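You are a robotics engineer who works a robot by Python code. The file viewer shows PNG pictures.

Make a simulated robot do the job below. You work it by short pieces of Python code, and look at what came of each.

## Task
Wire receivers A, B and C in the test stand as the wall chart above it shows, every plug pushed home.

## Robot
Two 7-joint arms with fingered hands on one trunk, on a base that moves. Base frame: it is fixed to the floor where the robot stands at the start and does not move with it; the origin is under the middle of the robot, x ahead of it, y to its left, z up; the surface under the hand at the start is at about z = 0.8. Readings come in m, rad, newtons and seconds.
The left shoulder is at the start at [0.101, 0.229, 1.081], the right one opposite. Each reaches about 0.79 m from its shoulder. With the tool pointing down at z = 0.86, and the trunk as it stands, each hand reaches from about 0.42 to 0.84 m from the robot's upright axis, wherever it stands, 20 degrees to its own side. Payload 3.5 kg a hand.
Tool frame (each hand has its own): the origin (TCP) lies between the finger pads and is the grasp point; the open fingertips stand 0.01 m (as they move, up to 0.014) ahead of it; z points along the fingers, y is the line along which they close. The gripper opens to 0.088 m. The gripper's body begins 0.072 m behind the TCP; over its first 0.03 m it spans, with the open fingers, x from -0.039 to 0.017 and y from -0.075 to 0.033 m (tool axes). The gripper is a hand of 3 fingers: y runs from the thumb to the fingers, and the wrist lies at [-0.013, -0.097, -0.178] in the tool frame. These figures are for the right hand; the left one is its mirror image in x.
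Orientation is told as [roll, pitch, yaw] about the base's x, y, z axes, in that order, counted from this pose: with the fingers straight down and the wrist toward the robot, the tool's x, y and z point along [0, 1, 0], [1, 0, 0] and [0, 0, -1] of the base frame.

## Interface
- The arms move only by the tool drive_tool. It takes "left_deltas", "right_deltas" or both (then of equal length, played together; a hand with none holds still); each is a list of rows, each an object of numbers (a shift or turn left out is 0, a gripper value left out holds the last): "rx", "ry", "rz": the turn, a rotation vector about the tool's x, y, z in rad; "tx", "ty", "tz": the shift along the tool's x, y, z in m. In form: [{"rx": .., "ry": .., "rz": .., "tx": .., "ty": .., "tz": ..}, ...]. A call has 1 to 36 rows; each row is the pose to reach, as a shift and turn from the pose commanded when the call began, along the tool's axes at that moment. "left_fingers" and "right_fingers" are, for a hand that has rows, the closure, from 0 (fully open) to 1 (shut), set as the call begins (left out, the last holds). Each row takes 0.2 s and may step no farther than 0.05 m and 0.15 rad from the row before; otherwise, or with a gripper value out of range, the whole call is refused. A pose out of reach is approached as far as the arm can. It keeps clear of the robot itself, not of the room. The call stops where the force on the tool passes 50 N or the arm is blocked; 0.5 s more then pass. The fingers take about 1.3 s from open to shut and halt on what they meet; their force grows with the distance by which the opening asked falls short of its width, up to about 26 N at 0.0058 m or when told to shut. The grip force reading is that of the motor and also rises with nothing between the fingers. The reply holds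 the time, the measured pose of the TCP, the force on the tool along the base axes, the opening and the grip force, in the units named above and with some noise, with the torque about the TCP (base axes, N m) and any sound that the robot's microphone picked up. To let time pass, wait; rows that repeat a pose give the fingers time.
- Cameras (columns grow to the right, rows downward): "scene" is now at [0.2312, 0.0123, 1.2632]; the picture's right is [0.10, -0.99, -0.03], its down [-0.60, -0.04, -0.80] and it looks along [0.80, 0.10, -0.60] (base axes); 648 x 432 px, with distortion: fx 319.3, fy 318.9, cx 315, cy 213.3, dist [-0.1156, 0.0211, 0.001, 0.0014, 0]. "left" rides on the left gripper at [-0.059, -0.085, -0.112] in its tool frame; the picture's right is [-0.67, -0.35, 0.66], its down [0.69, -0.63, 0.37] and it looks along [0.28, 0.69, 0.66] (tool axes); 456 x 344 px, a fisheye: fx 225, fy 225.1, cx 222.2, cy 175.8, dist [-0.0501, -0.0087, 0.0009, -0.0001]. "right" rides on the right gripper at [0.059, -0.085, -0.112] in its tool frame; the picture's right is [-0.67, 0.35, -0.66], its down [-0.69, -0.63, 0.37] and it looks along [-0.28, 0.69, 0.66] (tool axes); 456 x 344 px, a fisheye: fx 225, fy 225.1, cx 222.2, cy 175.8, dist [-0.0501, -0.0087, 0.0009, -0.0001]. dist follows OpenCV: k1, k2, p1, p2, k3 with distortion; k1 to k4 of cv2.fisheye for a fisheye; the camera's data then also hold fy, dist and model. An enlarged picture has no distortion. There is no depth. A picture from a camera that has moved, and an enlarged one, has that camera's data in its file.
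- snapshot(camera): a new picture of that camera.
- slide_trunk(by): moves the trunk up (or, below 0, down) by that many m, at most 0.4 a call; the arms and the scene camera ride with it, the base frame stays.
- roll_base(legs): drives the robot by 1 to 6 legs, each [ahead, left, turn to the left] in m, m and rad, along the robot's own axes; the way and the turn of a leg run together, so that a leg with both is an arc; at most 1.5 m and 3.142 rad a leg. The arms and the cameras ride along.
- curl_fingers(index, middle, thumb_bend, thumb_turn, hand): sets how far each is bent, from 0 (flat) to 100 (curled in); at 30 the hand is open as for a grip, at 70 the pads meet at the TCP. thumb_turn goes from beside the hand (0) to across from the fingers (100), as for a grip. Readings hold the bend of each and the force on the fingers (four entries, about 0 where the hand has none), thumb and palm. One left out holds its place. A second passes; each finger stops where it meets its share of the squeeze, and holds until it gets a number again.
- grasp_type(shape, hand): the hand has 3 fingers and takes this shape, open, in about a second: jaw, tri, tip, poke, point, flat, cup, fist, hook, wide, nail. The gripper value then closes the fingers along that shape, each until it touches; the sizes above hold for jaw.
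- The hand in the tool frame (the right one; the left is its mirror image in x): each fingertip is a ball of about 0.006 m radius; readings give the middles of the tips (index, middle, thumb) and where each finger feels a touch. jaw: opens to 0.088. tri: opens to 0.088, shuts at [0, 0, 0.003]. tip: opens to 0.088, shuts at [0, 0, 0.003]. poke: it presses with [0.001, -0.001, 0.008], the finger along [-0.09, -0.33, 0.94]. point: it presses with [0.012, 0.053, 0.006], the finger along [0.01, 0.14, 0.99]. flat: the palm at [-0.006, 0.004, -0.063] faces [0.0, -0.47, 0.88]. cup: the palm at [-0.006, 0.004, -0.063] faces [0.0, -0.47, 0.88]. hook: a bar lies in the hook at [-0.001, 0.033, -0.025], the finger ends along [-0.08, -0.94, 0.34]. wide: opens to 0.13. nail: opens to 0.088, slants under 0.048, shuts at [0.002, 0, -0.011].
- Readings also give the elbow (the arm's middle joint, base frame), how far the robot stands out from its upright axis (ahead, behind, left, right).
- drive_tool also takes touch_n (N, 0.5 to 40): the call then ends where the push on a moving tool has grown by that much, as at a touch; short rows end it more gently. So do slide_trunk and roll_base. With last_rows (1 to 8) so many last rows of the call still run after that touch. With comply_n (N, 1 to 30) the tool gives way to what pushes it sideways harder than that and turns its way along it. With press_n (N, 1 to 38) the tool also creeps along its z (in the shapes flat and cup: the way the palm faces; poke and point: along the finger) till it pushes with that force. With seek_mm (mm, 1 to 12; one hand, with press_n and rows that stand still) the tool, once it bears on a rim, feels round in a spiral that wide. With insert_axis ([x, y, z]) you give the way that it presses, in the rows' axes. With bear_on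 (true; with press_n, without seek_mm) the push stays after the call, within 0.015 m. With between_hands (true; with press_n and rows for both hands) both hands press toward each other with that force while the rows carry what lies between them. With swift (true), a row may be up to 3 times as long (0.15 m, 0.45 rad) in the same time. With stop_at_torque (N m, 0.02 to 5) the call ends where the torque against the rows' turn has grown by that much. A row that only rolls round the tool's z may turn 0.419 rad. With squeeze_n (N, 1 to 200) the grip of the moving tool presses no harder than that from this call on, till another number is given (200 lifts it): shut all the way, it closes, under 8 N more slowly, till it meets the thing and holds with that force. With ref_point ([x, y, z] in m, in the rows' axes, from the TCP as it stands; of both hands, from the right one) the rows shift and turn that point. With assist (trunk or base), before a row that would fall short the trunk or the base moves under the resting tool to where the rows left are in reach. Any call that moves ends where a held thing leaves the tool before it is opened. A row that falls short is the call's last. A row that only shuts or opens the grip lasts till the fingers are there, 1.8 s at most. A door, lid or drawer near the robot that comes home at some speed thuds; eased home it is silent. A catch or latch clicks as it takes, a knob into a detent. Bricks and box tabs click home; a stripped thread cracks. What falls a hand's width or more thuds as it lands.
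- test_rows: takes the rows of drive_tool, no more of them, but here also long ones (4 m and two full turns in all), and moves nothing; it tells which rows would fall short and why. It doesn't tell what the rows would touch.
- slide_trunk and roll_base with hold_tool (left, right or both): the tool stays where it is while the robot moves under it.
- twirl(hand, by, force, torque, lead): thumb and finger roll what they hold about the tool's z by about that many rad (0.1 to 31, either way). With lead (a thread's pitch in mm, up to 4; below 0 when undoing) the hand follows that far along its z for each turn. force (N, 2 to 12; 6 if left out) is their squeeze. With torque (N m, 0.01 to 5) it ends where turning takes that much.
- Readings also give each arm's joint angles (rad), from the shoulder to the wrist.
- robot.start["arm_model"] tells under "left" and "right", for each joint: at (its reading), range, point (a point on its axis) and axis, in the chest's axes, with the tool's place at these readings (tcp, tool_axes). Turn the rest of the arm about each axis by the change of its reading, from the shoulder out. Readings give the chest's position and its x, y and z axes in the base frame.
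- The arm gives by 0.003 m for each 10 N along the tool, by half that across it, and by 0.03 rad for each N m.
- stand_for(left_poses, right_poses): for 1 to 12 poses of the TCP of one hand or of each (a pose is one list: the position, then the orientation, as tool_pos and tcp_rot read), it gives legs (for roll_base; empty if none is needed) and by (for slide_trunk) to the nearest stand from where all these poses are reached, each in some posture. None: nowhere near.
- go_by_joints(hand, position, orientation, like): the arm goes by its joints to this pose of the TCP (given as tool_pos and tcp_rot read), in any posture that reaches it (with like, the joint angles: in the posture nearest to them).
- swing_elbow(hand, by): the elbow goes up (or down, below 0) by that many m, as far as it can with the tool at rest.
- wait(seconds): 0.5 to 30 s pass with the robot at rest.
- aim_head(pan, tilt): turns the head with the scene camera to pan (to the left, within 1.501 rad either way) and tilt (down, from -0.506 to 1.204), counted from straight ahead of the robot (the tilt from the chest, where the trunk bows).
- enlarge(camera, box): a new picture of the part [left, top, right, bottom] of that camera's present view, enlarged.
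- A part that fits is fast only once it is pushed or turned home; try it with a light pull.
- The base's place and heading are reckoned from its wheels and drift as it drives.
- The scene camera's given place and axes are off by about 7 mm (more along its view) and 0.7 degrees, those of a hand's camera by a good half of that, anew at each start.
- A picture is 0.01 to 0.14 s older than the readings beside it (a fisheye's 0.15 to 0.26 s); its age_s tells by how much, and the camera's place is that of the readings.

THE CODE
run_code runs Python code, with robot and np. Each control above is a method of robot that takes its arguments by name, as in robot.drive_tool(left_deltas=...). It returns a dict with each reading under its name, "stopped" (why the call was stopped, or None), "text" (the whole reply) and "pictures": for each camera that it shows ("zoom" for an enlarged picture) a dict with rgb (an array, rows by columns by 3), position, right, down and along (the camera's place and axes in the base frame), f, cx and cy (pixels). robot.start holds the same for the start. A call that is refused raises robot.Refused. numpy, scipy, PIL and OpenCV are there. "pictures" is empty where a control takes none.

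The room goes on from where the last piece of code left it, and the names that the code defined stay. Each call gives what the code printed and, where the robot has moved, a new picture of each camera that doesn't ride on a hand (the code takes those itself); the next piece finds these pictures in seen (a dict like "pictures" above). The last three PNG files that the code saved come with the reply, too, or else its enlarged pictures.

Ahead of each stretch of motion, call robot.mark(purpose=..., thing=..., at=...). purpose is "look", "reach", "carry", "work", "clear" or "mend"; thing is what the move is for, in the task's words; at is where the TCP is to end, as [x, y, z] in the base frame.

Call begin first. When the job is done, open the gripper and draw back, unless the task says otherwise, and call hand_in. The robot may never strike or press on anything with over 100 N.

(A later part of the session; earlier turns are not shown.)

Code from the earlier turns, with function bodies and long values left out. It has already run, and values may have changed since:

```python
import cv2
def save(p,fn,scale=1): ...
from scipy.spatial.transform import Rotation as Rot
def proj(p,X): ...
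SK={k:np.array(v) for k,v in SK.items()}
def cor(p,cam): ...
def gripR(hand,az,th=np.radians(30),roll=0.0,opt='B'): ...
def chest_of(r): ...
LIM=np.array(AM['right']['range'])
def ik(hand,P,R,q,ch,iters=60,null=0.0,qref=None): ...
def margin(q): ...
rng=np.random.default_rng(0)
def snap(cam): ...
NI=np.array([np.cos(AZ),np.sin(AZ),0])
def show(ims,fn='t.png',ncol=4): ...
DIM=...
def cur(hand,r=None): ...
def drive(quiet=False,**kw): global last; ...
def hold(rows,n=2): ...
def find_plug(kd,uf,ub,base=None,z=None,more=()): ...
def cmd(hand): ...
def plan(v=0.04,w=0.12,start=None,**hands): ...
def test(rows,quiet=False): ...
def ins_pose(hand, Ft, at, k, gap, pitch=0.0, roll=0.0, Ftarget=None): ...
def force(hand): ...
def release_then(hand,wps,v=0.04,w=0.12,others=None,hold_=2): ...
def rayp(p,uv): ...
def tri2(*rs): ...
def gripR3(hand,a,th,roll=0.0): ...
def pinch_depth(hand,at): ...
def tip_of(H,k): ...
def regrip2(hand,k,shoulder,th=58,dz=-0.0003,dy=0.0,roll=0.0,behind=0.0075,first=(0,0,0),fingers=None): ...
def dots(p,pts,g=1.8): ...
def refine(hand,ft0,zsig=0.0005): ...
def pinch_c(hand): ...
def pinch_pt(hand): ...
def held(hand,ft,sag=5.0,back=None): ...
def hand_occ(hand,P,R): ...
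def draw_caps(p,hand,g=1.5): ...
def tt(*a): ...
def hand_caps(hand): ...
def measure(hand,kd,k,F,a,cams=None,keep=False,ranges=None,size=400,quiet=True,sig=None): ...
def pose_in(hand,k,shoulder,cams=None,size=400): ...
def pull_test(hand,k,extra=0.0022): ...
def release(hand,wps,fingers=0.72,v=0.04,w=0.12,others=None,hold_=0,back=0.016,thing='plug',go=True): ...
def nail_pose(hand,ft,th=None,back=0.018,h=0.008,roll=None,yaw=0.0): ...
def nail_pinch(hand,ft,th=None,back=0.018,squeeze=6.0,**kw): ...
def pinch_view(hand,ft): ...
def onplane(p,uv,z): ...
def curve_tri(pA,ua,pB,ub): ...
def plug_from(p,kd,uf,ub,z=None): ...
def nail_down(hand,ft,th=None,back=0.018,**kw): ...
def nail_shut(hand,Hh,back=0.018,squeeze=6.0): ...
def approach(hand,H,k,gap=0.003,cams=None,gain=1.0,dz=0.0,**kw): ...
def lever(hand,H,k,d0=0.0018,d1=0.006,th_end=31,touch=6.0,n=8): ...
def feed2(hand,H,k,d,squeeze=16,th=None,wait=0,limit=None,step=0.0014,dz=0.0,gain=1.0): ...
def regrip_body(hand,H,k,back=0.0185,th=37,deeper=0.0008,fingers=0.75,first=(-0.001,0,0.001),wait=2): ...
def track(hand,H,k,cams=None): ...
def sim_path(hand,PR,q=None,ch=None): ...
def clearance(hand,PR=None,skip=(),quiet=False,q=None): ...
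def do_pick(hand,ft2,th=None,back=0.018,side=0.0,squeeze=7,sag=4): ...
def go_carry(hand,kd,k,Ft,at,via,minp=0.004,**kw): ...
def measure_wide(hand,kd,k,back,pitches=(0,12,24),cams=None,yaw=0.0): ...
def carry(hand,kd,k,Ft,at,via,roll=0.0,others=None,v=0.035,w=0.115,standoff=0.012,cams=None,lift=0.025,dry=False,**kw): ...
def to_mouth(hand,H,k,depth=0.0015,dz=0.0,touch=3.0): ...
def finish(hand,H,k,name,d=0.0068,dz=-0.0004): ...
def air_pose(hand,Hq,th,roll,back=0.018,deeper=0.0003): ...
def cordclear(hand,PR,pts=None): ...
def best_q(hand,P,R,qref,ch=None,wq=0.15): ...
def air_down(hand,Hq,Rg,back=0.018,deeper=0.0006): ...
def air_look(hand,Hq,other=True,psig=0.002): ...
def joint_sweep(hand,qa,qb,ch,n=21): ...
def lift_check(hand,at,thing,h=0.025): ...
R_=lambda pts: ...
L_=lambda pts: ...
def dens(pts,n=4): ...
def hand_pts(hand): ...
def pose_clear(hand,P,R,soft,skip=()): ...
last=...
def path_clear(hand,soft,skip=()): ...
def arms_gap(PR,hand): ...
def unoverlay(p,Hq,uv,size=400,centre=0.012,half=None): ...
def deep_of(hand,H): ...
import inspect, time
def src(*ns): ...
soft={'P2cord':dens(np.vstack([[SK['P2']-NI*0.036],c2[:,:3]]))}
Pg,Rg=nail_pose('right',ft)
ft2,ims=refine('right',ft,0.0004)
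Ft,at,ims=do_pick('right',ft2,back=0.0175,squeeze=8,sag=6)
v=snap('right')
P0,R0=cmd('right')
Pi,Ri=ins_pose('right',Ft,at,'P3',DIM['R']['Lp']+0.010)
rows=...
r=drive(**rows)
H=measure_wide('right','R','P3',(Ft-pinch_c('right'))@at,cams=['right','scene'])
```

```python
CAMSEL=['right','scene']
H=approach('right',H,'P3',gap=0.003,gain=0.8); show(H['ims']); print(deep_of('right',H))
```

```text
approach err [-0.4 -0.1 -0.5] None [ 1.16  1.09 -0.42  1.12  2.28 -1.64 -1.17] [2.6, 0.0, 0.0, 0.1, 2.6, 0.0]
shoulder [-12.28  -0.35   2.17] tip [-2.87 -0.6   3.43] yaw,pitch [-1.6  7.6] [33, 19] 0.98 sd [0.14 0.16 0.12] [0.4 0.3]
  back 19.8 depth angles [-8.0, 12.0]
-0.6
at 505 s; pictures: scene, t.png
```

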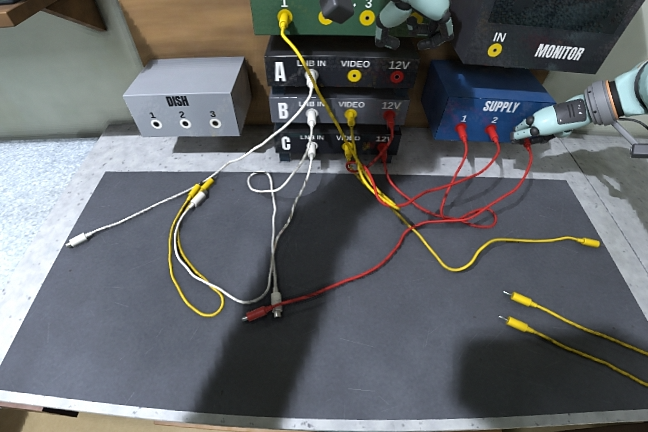

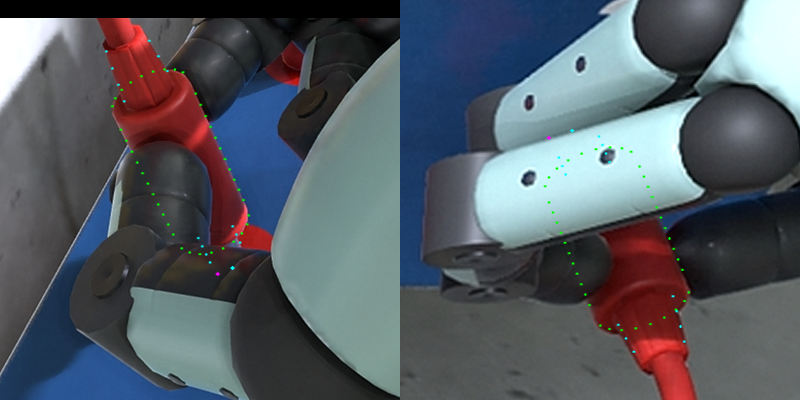

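```python
H=to_mouth('right',H,'P3',depth=0.0018,dz=-0.0003); show(H['ims']); print(deep_of('right',H))
```

```text
mouth moved [ 4.   0.5 -2.6] of [ 4.7  0.6 -3.7] None [-1.6  0.3 -0.7] [3.6, 0.1, 0.1, 0.0, 3.2, 0.0]
shoulder [-8.37  0.1  -1.19] tip [0.99 0.09 0.43] yaw,pitch [-0.   9.8] [32, 20] 0.98 sd [0.11 0.13 0.11] [0.3 0.3]
  back 19.8 depth angles [15.0, 12.0]
-1.2
at 507 s; pictures: scene, t.png
```

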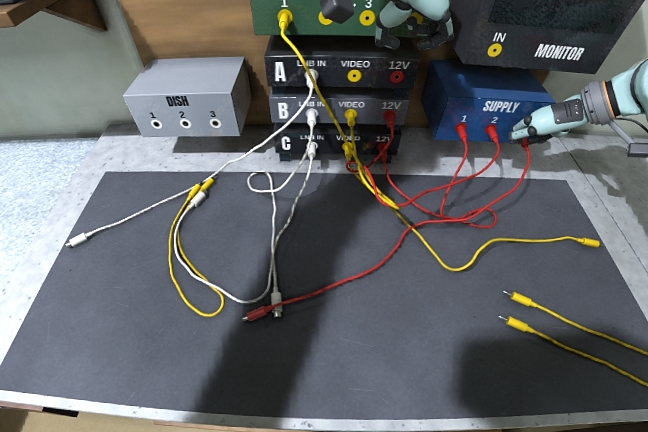

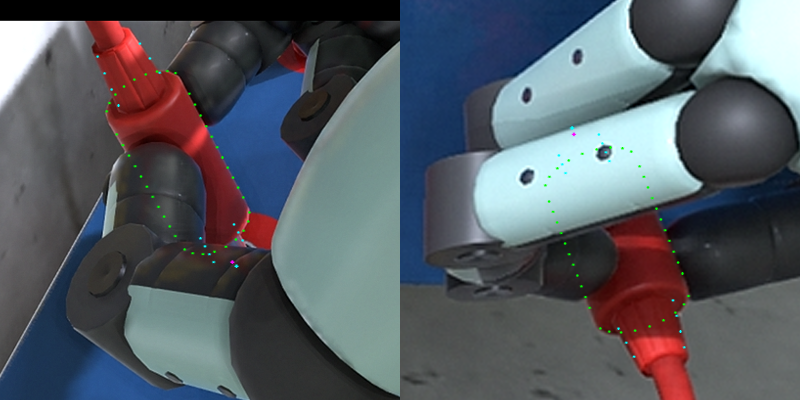

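```python
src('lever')
print(np.degrees(np.arcsin(cur('right')[1][:,2]@NI)))
H=lever('right',H,'P3',d0=0.0018,d1=0.0052,th_end=29,n=6); show(H['ims']); print(deep_of('right',H),(H['F']-pinch_pt('right'))@H['a'],pinch_depth('right',cur('right')[1].T@H['a']))
```

```text
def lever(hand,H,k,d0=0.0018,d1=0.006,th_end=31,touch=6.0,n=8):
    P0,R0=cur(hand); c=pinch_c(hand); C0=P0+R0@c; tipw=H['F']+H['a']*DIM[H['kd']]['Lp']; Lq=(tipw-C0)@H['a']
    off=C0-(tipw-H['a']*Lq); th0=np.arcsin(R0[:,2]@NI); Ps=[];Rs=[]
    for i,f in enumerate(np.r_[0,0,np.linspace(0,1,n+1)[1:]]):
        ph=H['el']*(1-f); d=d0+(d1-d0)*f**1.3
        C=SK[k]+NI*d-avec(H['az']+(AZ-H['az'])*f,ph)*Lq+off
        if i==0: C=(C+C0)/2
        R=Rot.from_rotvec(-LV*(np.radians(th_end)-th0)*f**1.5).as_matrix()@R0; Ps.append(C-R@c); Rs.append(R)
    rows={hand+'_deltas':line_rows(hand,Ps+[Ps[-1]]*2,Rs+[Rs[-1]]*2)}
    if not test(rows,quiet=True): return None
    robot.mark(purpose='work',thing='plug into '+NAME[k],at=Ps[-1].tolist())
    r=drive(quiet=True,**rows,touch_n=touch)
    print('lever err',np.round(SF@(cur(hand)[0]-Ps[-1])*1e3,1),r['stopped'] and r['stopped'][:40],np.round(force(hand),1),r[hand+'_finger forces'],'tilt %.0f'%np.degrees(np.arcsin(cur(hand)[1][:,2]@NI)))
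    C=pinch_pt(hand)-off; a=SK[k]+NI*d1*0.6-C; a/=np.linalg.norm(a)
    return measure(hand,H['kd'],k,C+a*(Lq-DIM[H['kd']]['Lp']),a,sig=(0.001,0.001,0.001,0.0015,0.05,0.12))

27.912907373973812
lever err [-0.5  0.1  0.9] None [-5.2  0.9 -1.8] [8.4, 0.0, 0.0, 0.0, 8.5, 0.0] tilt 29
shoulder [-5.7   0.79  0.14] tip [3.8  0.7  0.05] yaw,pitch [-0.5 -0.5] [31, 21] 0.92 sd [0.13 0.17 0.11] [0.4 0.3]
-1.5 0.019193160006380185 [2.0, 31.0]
at 509 s; pictures: scene, t.png
```

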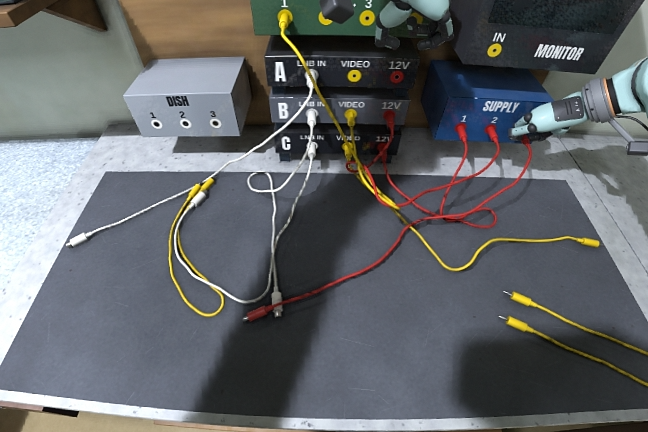

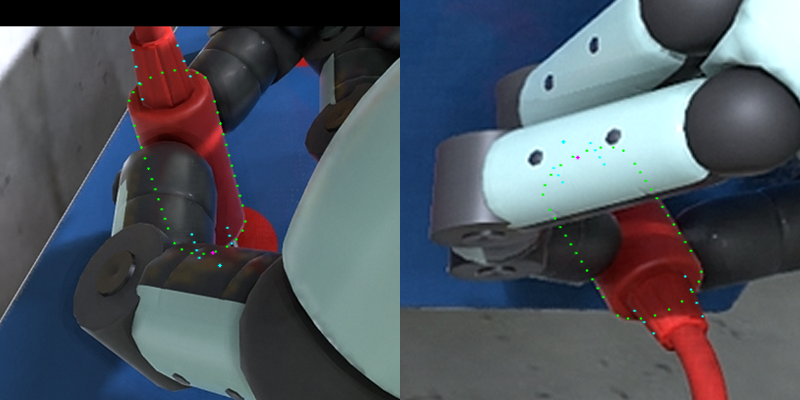

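```python
H=feed2('right',H,'P3',0.0045,squeeze=17,wait=1,dz=-0.0008); show(H['ims']); print(deep_of('right',H))
```

```text
feed: lat [-1.  -0.3] moved [ 3.2 -1.1  0.6] None F [-9.   1.  -1.1] [17.3, 0.0, 0.0, 0.1, 16.0, 0.0]  None
shoulder [-3.87  0.28  0.36] tip [5.63 0.38 0.39] yaw,pitch [0.6 0.2] [35, 23] 1.0 sd [0.14 0.14 0.09] [0.3 0.2]
  pinch 17.8 behind shoulder; depth angles [16.0, 49.0]
-2.1
at 510 s; pictures: scene, t.png
```

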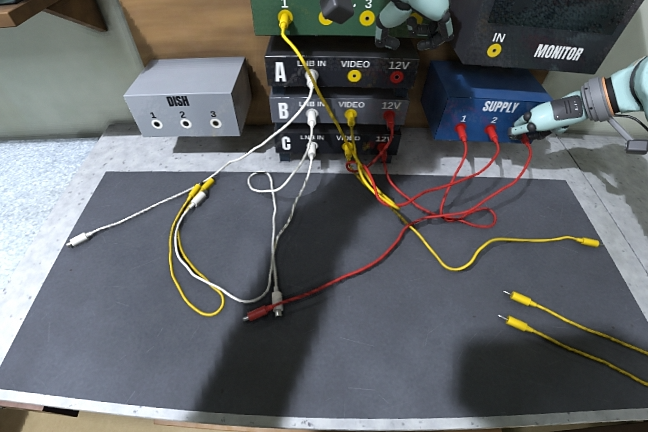

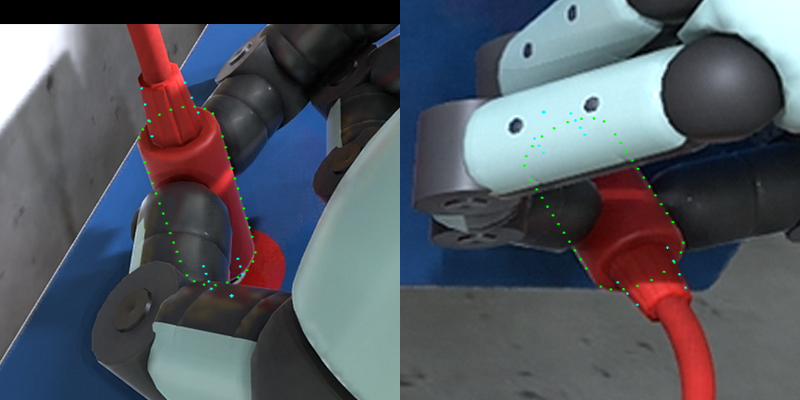

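```python
H=finish('right',H,'P3','R1a',d=0.0062,dz=-0.0016); print(deep_of('right',H))
```

```text
feed: lat [-0.1 -0.3] moved [ 5.7  0.7 -1.9] None F [-16.8   1.2   1.1] [24.4, 0.0, 0.1, 0.1, 23.3, 0.0] SNAP snap
shoulder [-0.03  0.73  0.56] tip [9.45 0.58 1.04] yaw,pitch [-0.9  2.9] [37, 26] 0.94 sd [0.13 0.13 0.09] [0.3 0.2]
  pinch 16.0 behind shoulder; depth angles [18.0, 39.0]
pull: pre 4.0 cmd 7.8 moved [-3.6  0.2 -0.8] F [ 2.   0.  -1.2] [20.4, 0.0, 0.1, 0.0, 22.0, 0.1] None
shoulder [-0.25  0.46  0.46] tip [9.23 0.71 0.96] yaw,pitch [1.5 3. ] [32, 20] 1.0 sd [0.13 0.16 0.11] [0.4 0.3]
  pinch 18.3 behind shoulder; depth angles [45.0, 34.0]
-0.3
at 514 s; pictures: scene, t.png
```

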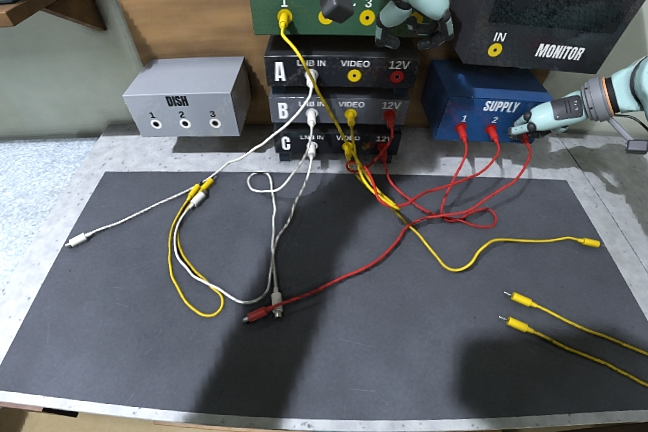

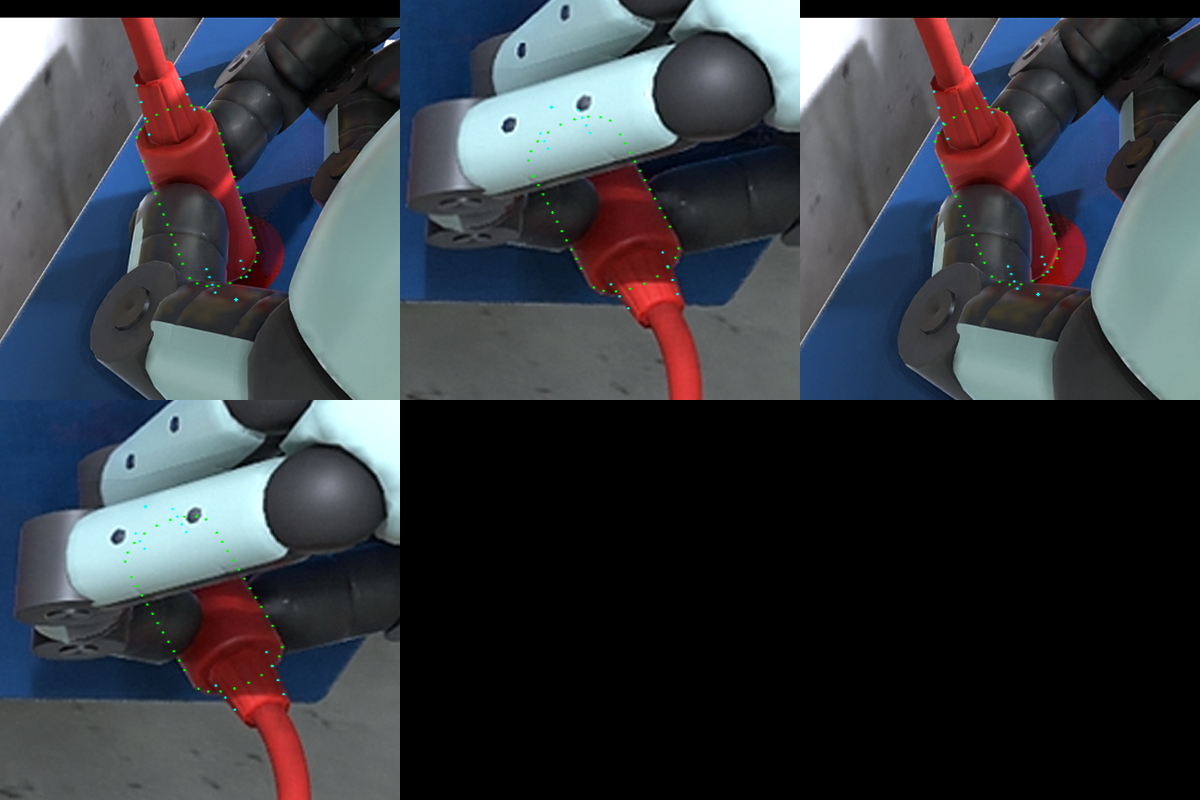

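```python
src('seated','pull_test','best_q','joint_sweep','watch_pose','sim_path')
base=snap('scene'); v=snap('right'); save(v,'r.png',2)
ftR=find_plug('R',(248,319),(267,311),base); ftW=find_plug('W',(277,313),(275,295),base)
show([ftR['im'],ftW['im']])
```

```text
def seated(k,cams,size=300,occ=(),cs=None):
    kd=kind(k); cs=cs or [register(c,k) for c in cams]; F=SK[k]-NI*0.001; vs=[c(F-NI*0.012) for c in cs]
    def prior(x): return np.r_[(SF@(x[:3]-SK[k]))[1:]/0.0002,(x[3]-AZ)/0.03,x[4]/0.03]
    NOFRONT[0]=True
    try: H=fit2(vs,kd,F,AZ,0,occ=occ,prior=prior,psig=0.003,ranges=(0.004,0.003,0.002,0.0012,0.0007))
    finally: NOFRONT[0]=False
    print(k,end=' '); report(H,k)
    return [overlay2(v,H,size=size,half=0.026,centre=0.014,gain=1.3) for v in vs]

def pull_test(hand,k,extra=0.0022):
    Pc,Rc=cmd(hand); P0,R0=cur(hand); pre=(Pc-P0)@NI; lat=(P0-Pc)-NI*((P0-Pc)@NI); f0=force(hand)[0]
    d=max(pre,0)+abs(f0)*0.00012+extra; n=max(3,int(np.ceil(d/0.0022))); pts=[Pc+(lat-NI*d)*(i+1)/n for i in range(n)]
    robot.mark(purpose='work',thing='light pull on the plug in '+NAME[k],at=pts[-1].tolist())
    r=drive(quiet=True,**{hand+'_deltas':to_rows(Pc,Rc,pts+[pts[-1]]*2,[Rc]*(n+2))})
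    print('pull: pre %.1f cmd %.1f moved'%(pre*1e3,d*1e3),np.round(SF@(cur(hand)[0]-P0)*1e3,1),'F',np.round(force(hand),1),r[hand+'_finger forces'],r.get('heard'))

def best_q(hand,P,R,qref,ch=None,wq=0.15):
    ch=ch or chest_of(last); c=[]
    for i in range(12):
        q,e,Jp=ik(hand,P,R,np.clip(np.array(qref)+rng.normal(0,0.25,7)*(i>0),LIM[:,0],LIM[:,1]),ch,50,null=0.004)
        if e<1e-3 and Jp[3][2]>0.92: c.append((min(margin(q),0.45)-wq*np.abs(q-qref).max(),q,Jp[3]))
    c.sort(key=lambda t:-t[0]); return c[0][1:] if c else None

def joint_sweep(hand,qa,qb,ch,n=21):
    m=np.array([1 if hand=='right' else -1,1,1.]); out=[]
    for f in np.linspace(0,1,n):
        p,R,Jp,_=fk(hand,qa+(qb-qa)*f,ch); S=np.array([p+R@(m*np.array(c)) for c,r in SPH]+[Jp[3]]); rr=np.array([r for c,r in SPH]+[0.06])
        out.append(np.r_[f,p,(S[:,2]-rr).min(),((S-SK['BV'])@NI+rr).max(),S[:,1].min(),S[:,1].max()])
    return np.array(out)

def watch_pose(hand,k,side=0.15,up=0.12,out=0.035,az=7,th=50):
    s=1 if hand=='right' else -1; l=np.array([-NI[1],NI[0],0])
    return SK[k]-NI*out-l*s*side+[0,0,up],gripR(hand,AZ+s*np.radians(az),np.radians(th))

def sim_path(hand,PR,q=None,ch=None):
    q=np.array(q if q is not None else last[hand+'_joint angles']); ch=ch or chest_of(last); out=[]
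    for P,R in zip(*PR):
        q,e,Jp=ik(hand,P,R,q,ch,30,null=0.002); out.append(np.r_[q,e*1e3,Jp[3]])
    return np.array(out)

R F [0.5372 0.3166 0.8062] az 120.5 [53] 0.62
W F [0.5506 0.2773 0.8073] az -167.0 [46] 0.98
at 514 s; pictures: r.png, t.png
```

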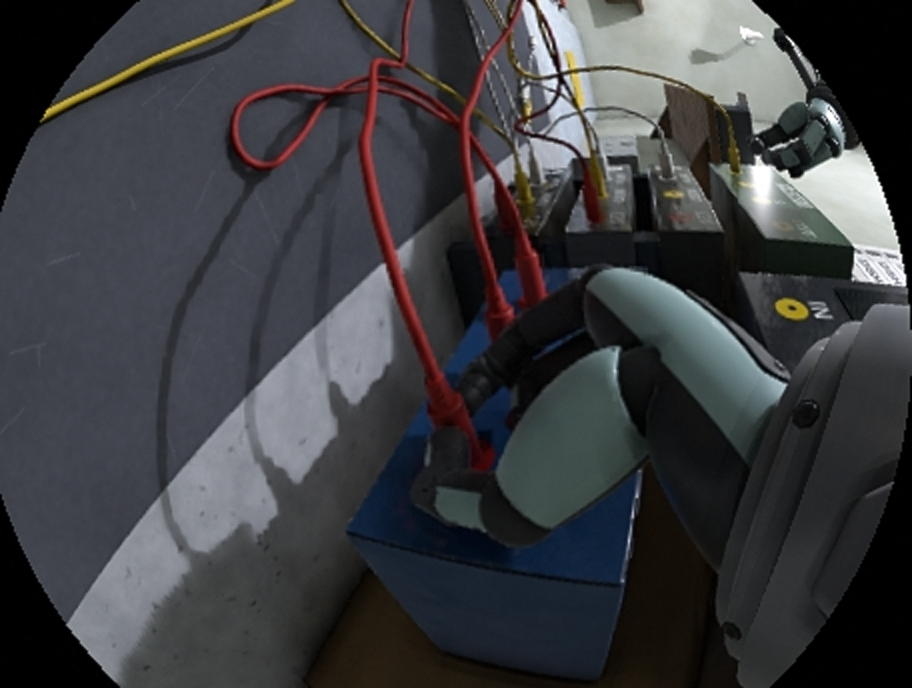

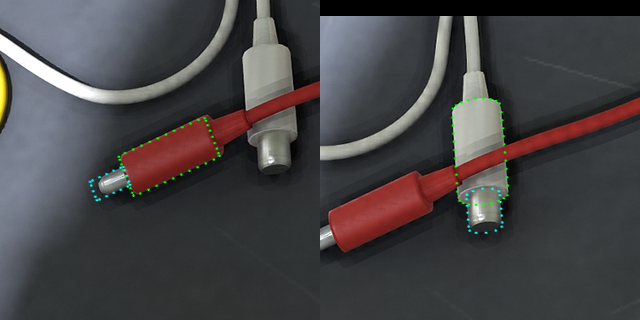

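```python
z1=robot.enlarge(camera='scene',box=[165,160,245,230])['pictures']['zoom']; save(z1,'z1.png',2); print(z1['rgb'].shape)
z2=robot.enlarge(camera='scene',box=[150,200,310,330])['pictures']['zoom']; save(z2,'z2.png',2)
z3=robot.enlarge(camera='scene',box=[330,100,550,280])['pictures']['zoom']; save(z3,'z3.png',2)
```

```text
(436, 648, 3)
at 514 s; pictures: z1.png, z2.png, z3.png
```

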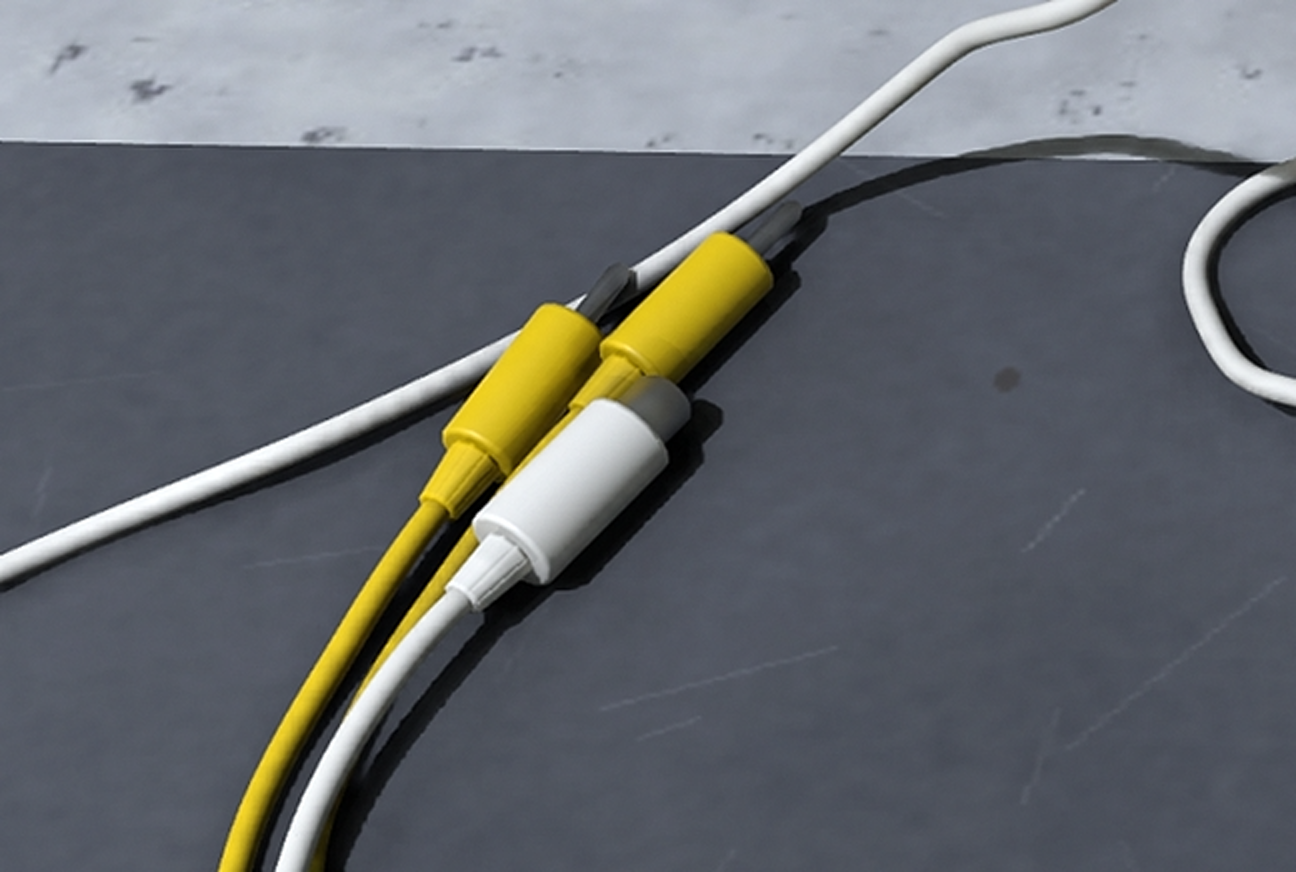

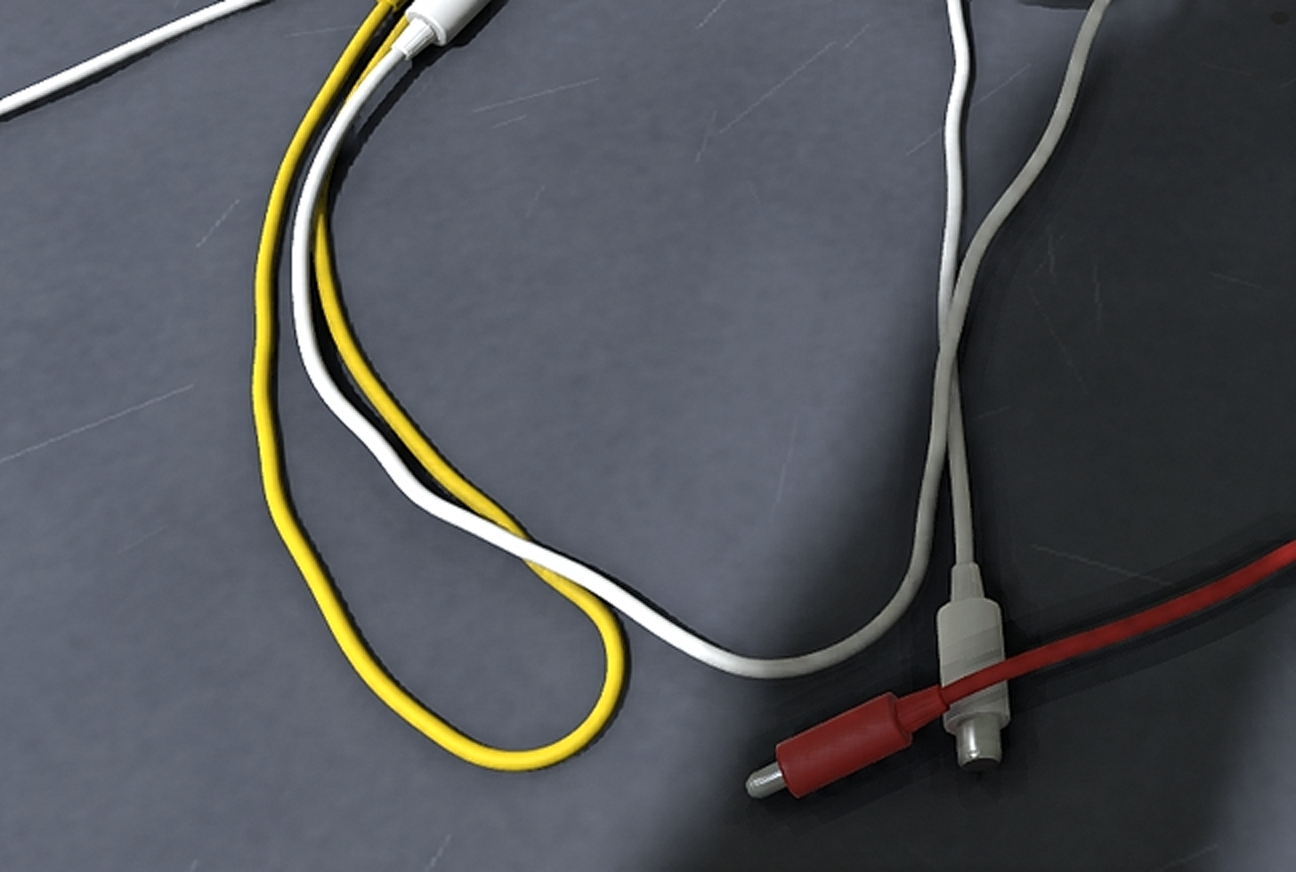

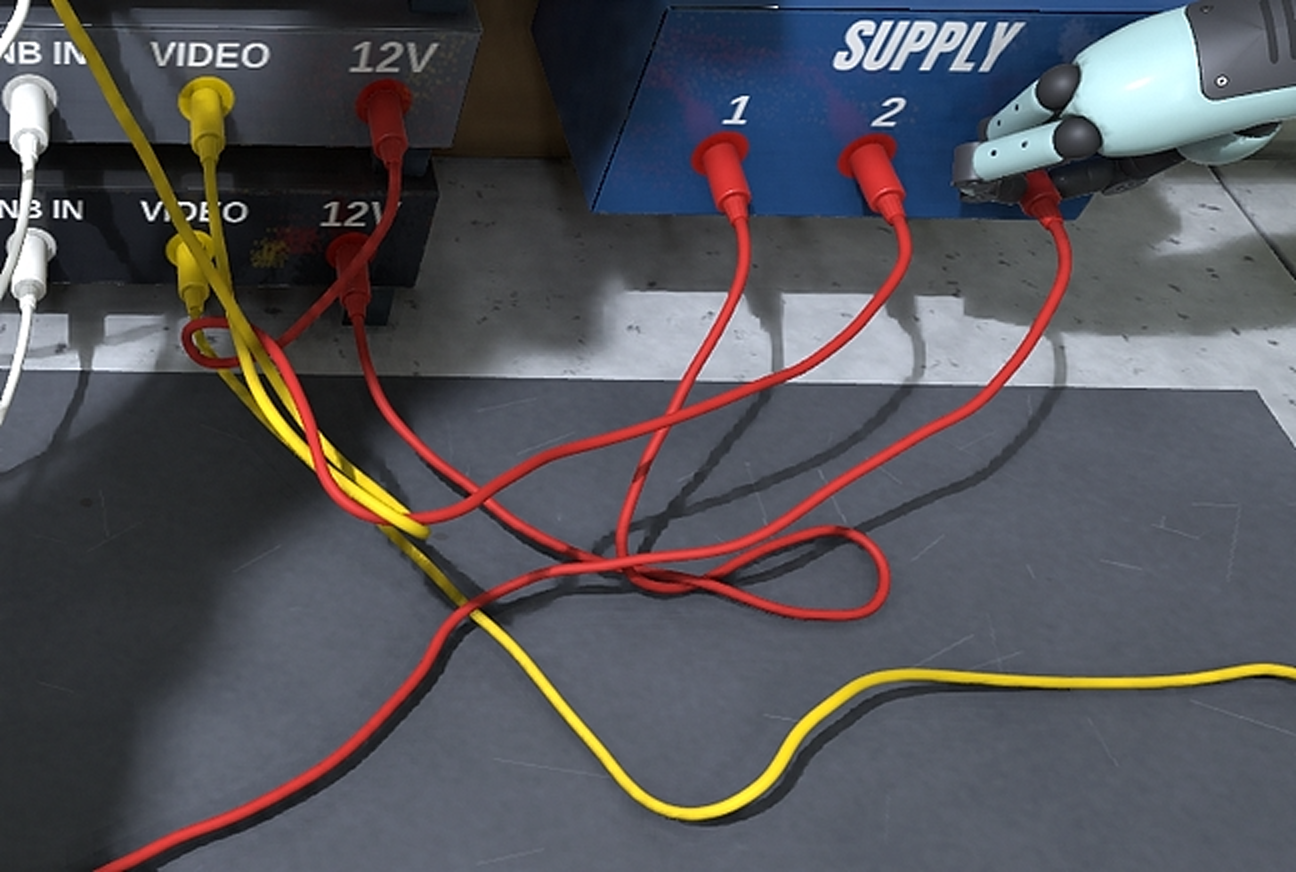

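```python
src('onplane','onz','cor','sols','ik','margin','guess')
print(LIM)
def zpt(z,uv,h,s=2): return onplane(z,(uv[0]/s,uv[1]/s),h)
print(type(base),base.keys()); print(z1.keys())
```

```text
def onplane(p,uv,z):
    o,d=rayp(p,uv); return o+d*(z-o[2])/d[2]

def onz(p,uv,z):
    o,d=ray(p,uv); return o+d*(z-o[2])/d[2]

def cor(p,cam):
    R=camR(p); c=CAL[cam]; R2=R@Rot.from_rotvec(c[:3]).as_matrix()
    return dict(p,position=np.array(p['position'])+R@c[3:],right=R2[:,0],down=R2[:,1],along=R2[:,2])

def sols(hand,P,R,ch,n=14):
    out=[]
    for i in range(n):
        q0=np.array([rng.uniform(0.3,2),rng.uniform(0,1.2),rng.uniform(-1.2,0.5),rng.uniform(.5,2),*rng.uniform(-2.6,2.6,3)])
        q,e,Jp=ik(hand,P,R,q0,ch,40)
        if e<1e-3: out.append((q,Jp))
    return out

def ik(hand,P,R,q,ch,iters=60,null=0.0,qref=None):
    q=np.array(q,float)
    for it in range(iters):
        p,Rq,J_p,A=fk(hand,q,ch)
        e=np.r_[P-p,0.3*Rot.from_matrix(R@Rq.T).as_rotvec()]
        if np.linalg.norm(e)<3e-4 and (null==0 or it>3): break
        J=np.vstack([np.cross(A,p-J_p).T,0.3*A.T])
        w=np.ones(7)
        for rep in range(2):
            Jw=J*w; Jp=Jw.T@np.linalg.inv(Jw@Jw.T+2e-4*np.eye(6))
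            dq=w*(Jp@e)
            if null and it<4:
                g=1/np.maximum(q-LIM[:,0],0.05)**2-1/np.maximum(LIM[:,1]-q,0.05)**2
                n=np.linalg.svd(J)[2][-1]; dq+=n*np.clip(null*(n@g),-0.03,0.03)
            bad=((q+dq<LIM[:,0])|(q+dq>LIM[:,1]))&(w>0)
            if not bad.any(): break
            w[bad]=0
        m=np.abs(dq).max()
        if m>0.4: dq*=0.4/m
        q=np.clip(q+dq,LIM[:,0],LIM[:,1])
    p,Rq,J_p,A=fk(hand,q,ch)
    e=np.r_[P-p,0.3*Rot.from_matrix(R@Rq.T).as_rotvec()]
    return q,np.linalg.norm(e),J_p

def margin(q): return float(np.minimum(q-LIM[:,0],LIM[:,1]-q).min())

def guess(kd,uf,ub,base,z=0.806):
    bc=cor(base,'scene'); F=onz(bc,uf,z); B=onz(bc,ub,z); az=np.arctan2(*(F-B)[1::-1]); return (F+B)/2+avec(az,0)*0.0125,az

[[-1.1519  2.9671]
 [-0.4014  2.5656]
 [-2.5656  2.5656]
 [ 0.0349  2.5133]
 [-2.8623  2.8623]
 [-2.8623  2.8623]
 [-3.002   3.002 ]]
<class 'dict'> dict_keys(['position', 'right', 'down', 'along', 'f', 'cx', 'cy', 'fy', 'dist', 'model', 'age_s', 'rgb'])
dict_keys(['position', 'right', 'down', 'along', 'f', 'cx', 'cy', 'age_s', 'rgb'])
at 514 s; pictures: none, as the robot has not moved
```

```python
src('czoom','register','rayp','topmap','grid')
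bc=cor(base,'scene')
def topview(x0,x1,y0,y1,res=0.0005,z=0.803,n=(2,2)):
    base=snap('scene'); xs=np.arange(x1,x0,-res); ys=np.arange(y1,y0,-res); X=np.stack(np.meshgrid(xs,ys,indexing='ij')+[np.full((len(xs),len(ys)),z)] if isinstance(np.meshgrid(xs,ys),list) else list(np.meshgrid(xs,ys,indexing='ij'))+[np.full((len(xs),len(ys)),z)],-1)
    out=np.zeros(X.shape,np.uint8)
    for I in np.array_split(np.arange(len(xs)),n[0]):
        for J in np.array_split(np.arange(len(ys)),n[1]):
            S=X[I[0]:I[-1]+1,J[0]:J[-1]+1]; u=proj(cor(base,'scene'),S[[0,0,-1,-1],[0,-1,0,-1]]); lo=u.min(0)-6; hi=u.max(0)+6
            p=cor(robot.enlarge(camera='scene',box=[float(max(lo[0],0)),float(max(lo[1],0)),float(min(hi[0],647)),float(min(hi[1],431))])['pictures']['zoom'],'scene')
            uv=proj(p,S.reshape(-1,3)).reshape(S.shape[0],S.shape[1],2).astype(np.float32)
            out[I[0]:I[-1]+1,J[0]:J[-1]+1]=cv2.remap(np.ascontiguousarray(p['rgb']).astype(np.uint8),uv[...,0],uv[...,1],cv2.INTER_LINEAR)
    out=np.ascontiguousarray(np.clip(out*1.25,0,255).astype(np.uint8))
    for x in np.arange(np.ceil(x0/0.05)*0.05,x1,0.05):
        i=int(round((x1-x)/res)); out[min(i,len(xs)-1),::3]=(0,255,255); cv2.putText(out,'%.2f'%x,(2,i-2),0,0.45,(0,255,255),1)
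    for y in np.arange(np.ceil(y0/0.05)*0.05,y1,0.05):
        j=int(round((y1-y)/res)); out[::3,min(j,len(ys)-1)]=(0,255,255); cv2.putText(out,'%.2f'%y,(j+2,12),0,0.45,(0,255,255),1)
    from PIL import Image; Image.fromarray(out).save('top.png'); return out
top=topview(0.48,0.88,0.2,0.72,n=(2,3))
```

```text
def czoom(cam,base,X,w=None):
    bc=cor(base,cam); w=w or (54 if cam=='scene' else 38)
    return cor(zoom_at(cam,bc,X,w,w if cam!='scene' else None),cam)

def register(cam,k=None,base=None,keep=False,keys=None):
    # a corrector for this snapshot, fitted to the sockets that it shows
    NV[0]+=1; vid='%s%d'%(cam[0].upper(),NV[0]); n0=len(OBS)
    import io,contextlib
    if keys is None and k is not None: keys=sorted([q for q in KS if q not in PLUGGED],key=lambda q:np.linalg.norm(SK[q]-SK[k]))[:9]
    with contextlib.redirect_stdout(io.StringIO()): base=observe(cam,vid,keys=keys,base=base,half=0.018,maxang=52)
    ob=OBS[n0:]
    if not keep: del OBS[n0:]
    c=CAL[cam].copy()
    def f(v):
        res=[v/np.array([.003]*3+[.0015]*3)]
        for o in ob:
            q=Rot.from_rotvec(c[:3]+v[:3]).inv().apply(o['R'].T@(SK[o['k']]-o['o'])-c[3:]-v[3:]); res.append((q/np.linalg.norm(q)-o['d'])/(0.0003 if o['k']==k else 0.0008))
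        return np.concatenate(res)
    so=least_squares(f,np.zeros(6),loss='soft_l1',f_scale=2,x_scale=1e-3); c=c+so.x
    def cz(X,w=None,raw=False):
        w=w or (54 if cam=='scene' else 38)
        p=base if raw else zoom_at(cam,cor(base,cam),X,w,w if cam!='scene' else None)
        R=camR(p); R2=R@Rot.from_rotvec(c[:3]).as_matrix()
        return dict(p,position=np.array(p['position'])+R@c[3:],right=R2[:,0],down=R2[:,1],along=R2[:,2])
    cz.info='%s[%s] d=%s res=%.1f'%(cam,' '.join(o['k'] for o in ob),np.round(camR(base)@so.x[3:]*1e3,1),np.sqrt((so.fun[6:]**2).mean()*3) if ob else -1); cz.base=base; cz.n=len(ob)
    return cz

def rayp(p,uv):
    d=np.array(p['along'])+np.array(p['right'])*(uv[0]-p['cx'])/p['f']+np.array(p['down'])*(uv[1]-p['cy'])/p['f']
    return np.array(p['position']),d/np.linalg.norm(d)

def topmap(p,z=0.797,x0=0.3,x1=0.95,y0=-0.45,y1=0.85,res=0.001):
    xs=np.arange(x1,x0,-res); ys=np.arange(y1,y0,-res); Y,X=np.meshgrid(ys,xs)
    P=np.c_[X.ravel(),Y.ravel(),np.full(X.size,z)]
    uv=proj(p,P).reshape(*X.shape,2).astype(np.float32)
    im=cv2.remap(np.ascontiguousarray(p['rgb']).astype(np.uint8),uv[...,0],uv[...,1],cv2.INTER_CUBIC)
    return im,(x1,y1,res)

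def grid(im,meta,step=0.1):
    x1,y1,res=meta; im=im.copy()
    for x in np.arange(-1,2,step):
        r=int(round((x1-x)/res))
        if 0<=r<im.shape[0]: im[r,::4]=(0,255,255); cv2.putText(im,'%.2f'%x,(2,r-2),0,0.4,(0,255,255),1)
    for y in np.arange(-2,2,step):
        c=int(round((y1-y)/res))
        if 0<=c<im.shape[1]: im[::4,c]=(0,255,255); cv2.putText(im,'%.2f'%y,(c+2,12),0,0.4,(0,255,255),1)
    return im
at 514 s; pictures: top.png
```

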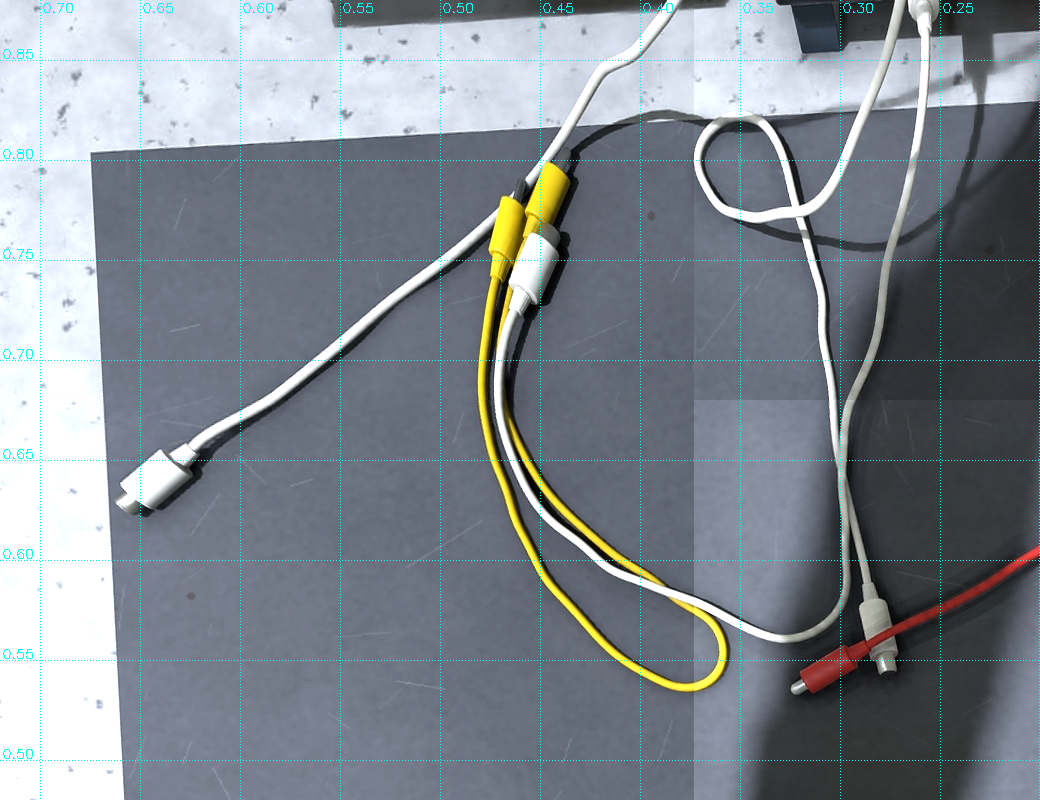

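```python
ch=chest_of(last)
def branches(hand,P,R,n=30):
    best={}
    for i in range(n):
        q0=np.array([rng.uniform(0.3,2.4),rng.uniform(0,1.4),rng.uniform(-1.8,0.8),rng.uniform(.5,2),*rng.uniform(-2.7,2.7,3)])
        q,e,Jp=ik(hand,P,R,q0,ch,40,null=0.004)
        if e<1e-3 and Jp[3][2]>0.92:
            key=('+' if q[5]>0 else '-')+('p' if q[4]>0 else 'n')
            if key not in best or margin(q)>best[key][0]: best[key]=(round(margin(q),2),np.round(q,2).tolist(),np.round(Jp[3],2).tolist())
    return best
def npose(hand,C,az,th=33):
    s=1 if hand=='right' else -1; R=gripR(hand,np.radians(az),np.radians(th),np.radians(2)*s); return np.array(C)-R@np.array([0.0022*s,-0.0005,-0.011]),R
t0=time.time()
for nm,hand,C,az,th in [('W3b','left',(0.568,0.281,0.807),193,33),('W1b','left',(0.643,0.642,0.807),132,33),('W1b','left',(0.643,0.642,0.807),132,24),('W2a','left',(0.71,0.38,0.807),-20,33),('W2a','left',(0.71,0.38,0.807),50,33),('blade','left',(0.74,0.465,0.81),70,0),('blade','left',(0.62,0.40,0.81),100,0),
      ('D1','left',SK['D1']-NI*0.018,3,28),('D3','left',SK['D3']-NI*0.018,3,28),('R1b','left',(0.546,0.30,0.81),120,33),('R1b','right',(0.546,0.30,0.81),120,33),('AR','left',SK['AR']-NI*0.018,3,28),('AR','right',SK['AR']-NI*0.018,3,28)]:
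    print(nm,hand,az,th,branches(hand,*npose(hand,C,az,th),n=20))
print(time.time()-t0)
```

```text
W3b left 193 33 {'+n': (0.49, [1.9, 0.45, -1.77, 1.45, -1.86, 2.37, -1.17], [0.57, 0.44, 1.08])}
W1b left 132 33 {'-p': (0.55, [1.19, 1.35, -1.15, 1.94, 1.56, -2.31, 2.22], [0.41, 0.7, 1.03]), '+n': (0.17, [2.12, 1.23, -2.39, 1.93, -2.57, 1.63, -1.88], [0.47, 0.64, 1.16])}
W1b left 132 24 {'+n': (0.09, [1.82, 1.45, -1.96, 2.0, -2.77, 1.73, -1.99], [0.42, 0.69, 1.12])}
W2a left -20 33 {'-p': (0.66, [1.12, 1.14, -0.93, 1.73, 2.2, -0.95, -1.39], [0.44, 0.67, 0.98]), '+n': (0.78, [1.31, 1.22, -1.23, 1.73, -1.19, 0.77, 1.19], [0.45, 0.67, 1.02]), '-n': (0.15, [2.05, 1.11, -2.29, 1.72, -2.71, -0.53, -2.62], [0.49, 0.62, 1.15]), '+p': (0.07, [1.96, -0.33, 2.15, 1.73, 1.26, 2.56, -1.05], [0.52, 0.27, 1.03])}
W2a left 50 33 {'-p': (0.4, [2.06, 1.0, -2.16, 2.11, 0.69, -1.09, 1.58], [0.52, 0.58, 1.15])}
blade left 70 0 {'-p': (0.68, [0.94, 1.13, -0.66, 1.83, 1.34, -1.21, 0.77], [0.42, 0.68, 0.96]), '+n': (0.39, [2.03, 1.26, -2.18, 1.84, -2.24, 0.4, -2.17], [0.46, 0.65, 1.15])}
blade left 100 0 {'+n': (0.0, [2.32, 0.96, -2.44, 2.38, -2.86, 1.17, -1.07], [0.5, 0.56, 1.21])}
D1 left 3 28 {'-n': (0.11, [2.13, 1.15, -2.37, 1.18, -2.75, -0.93, -1.99], [0.48, 0.62, 1.16]), '+n': (1.16, [1.38, 1.21, -0.96, 1.19, -1.36, 1.22, 1.2], [0.46, 0.67, 1.04]), '+p': (0.48, [1.86, 0.13, 1.84, 1.2, 1.49, 2.39, -0.31], [0.57, 0.41, 1.05]), '-p': (0.74, [1.15, 0.97, -0.35, 1.18, 2.12, -1.59, -1.03], [0.47, 0.64, 0.97])}
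D3 left 3 28 {'-n': (0.14, [2.24, 0.98, -2.42, 1.35, -2.7, -0.66, -2.01], [0.5, 0.57, 1.19]), '-p': (0.92, [1.22, 0.87, -0.49, 1.34, 1.94, -1.43, -0.83], [0.49, 0.61, 0.97]), '+n': (1.16, [1.44, 1.08, -0.99, 1.35, -1.53, 1.08, 1.57], [0.49, 0.64, 1.03]), '+p': (0.31, [2.07, -0.09, 2.08, 1.35, 1.54, 2.07, -0.11], [0.55, 0.32, 1.09])}
R1b left 120 33 {'+n': (0.07, [1.93, 0.42, -1.74, 2.03, -2.8, 2.62, -1.92], [0.57, 0.43, 1.08]), '-p': (0.25, [2.63, 0.04, -2.31, 2.01, 2.3, -1.32, 2.58], [0.47, 0.28, 1.22])}
R1b right 120 33 {'+n': (0.74, [1.77, 0.34, -1.55, 1.28, -1.25, 1.79, -0.07], [0.59, 0.02, 1.03]), '-p': (0.08, [1.41, 0.21, -0.98, 1.27, 2.78, -2.33, -1.55], [0.56, 0.02, 0.93]), '-n': (0.14, [2.31, 0.08, -2.42, 1.27, -2.37, -1.61, -2.83], [0.54, 0.12, 1.15])}
AR left 3 28 {'+n': (0.74, [1.83, 0.34, -0.91, 0.92, -2.05, 1.23, 1.98], [0.57, 0.41, 1.07]), '-p': (0.82, [1.97, 0.42, -1.27, 0.93, 2.04, -1.01, -0.56], [0.56, 0.42, 1.11]), '-n': (0.05, [2.46, 0.25, -2.51, 0.92, -2.52, -0.68, -1.45], [0.52, 0.35, 1.21]), '+p': (0.08, [2.45, -0.32, 2.46, 0.92, 1.56, 1.35, 0.85], [0.48, 0.24, 1.14])}
AR right 3 28 {'+p': (0.14, [1.93, -0.26, 1.45, 1.33, 1.72, 2.41, 0.17], [0.54, 0.14, 1.05]), '+n': (1.19, [1.72, 0.97, -1.09, 1.33, -1.59, 1.15, 1.79], [0.56, -0.16, 1.09]), '-p': (1.02, [1.41, 0.62, -0.31, 1.31, 1.8, -1.76, -0.51], [0.57, -0.1, 0.98]), '-n': (0.11, [2.46, 0.83, -2.46, 1.32, -2.72, -0.7, -1.73], [0.53, -0.09, 1.24])}
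8.732722043991089
at 514 s; pictures: none, as the robot has not moved
```

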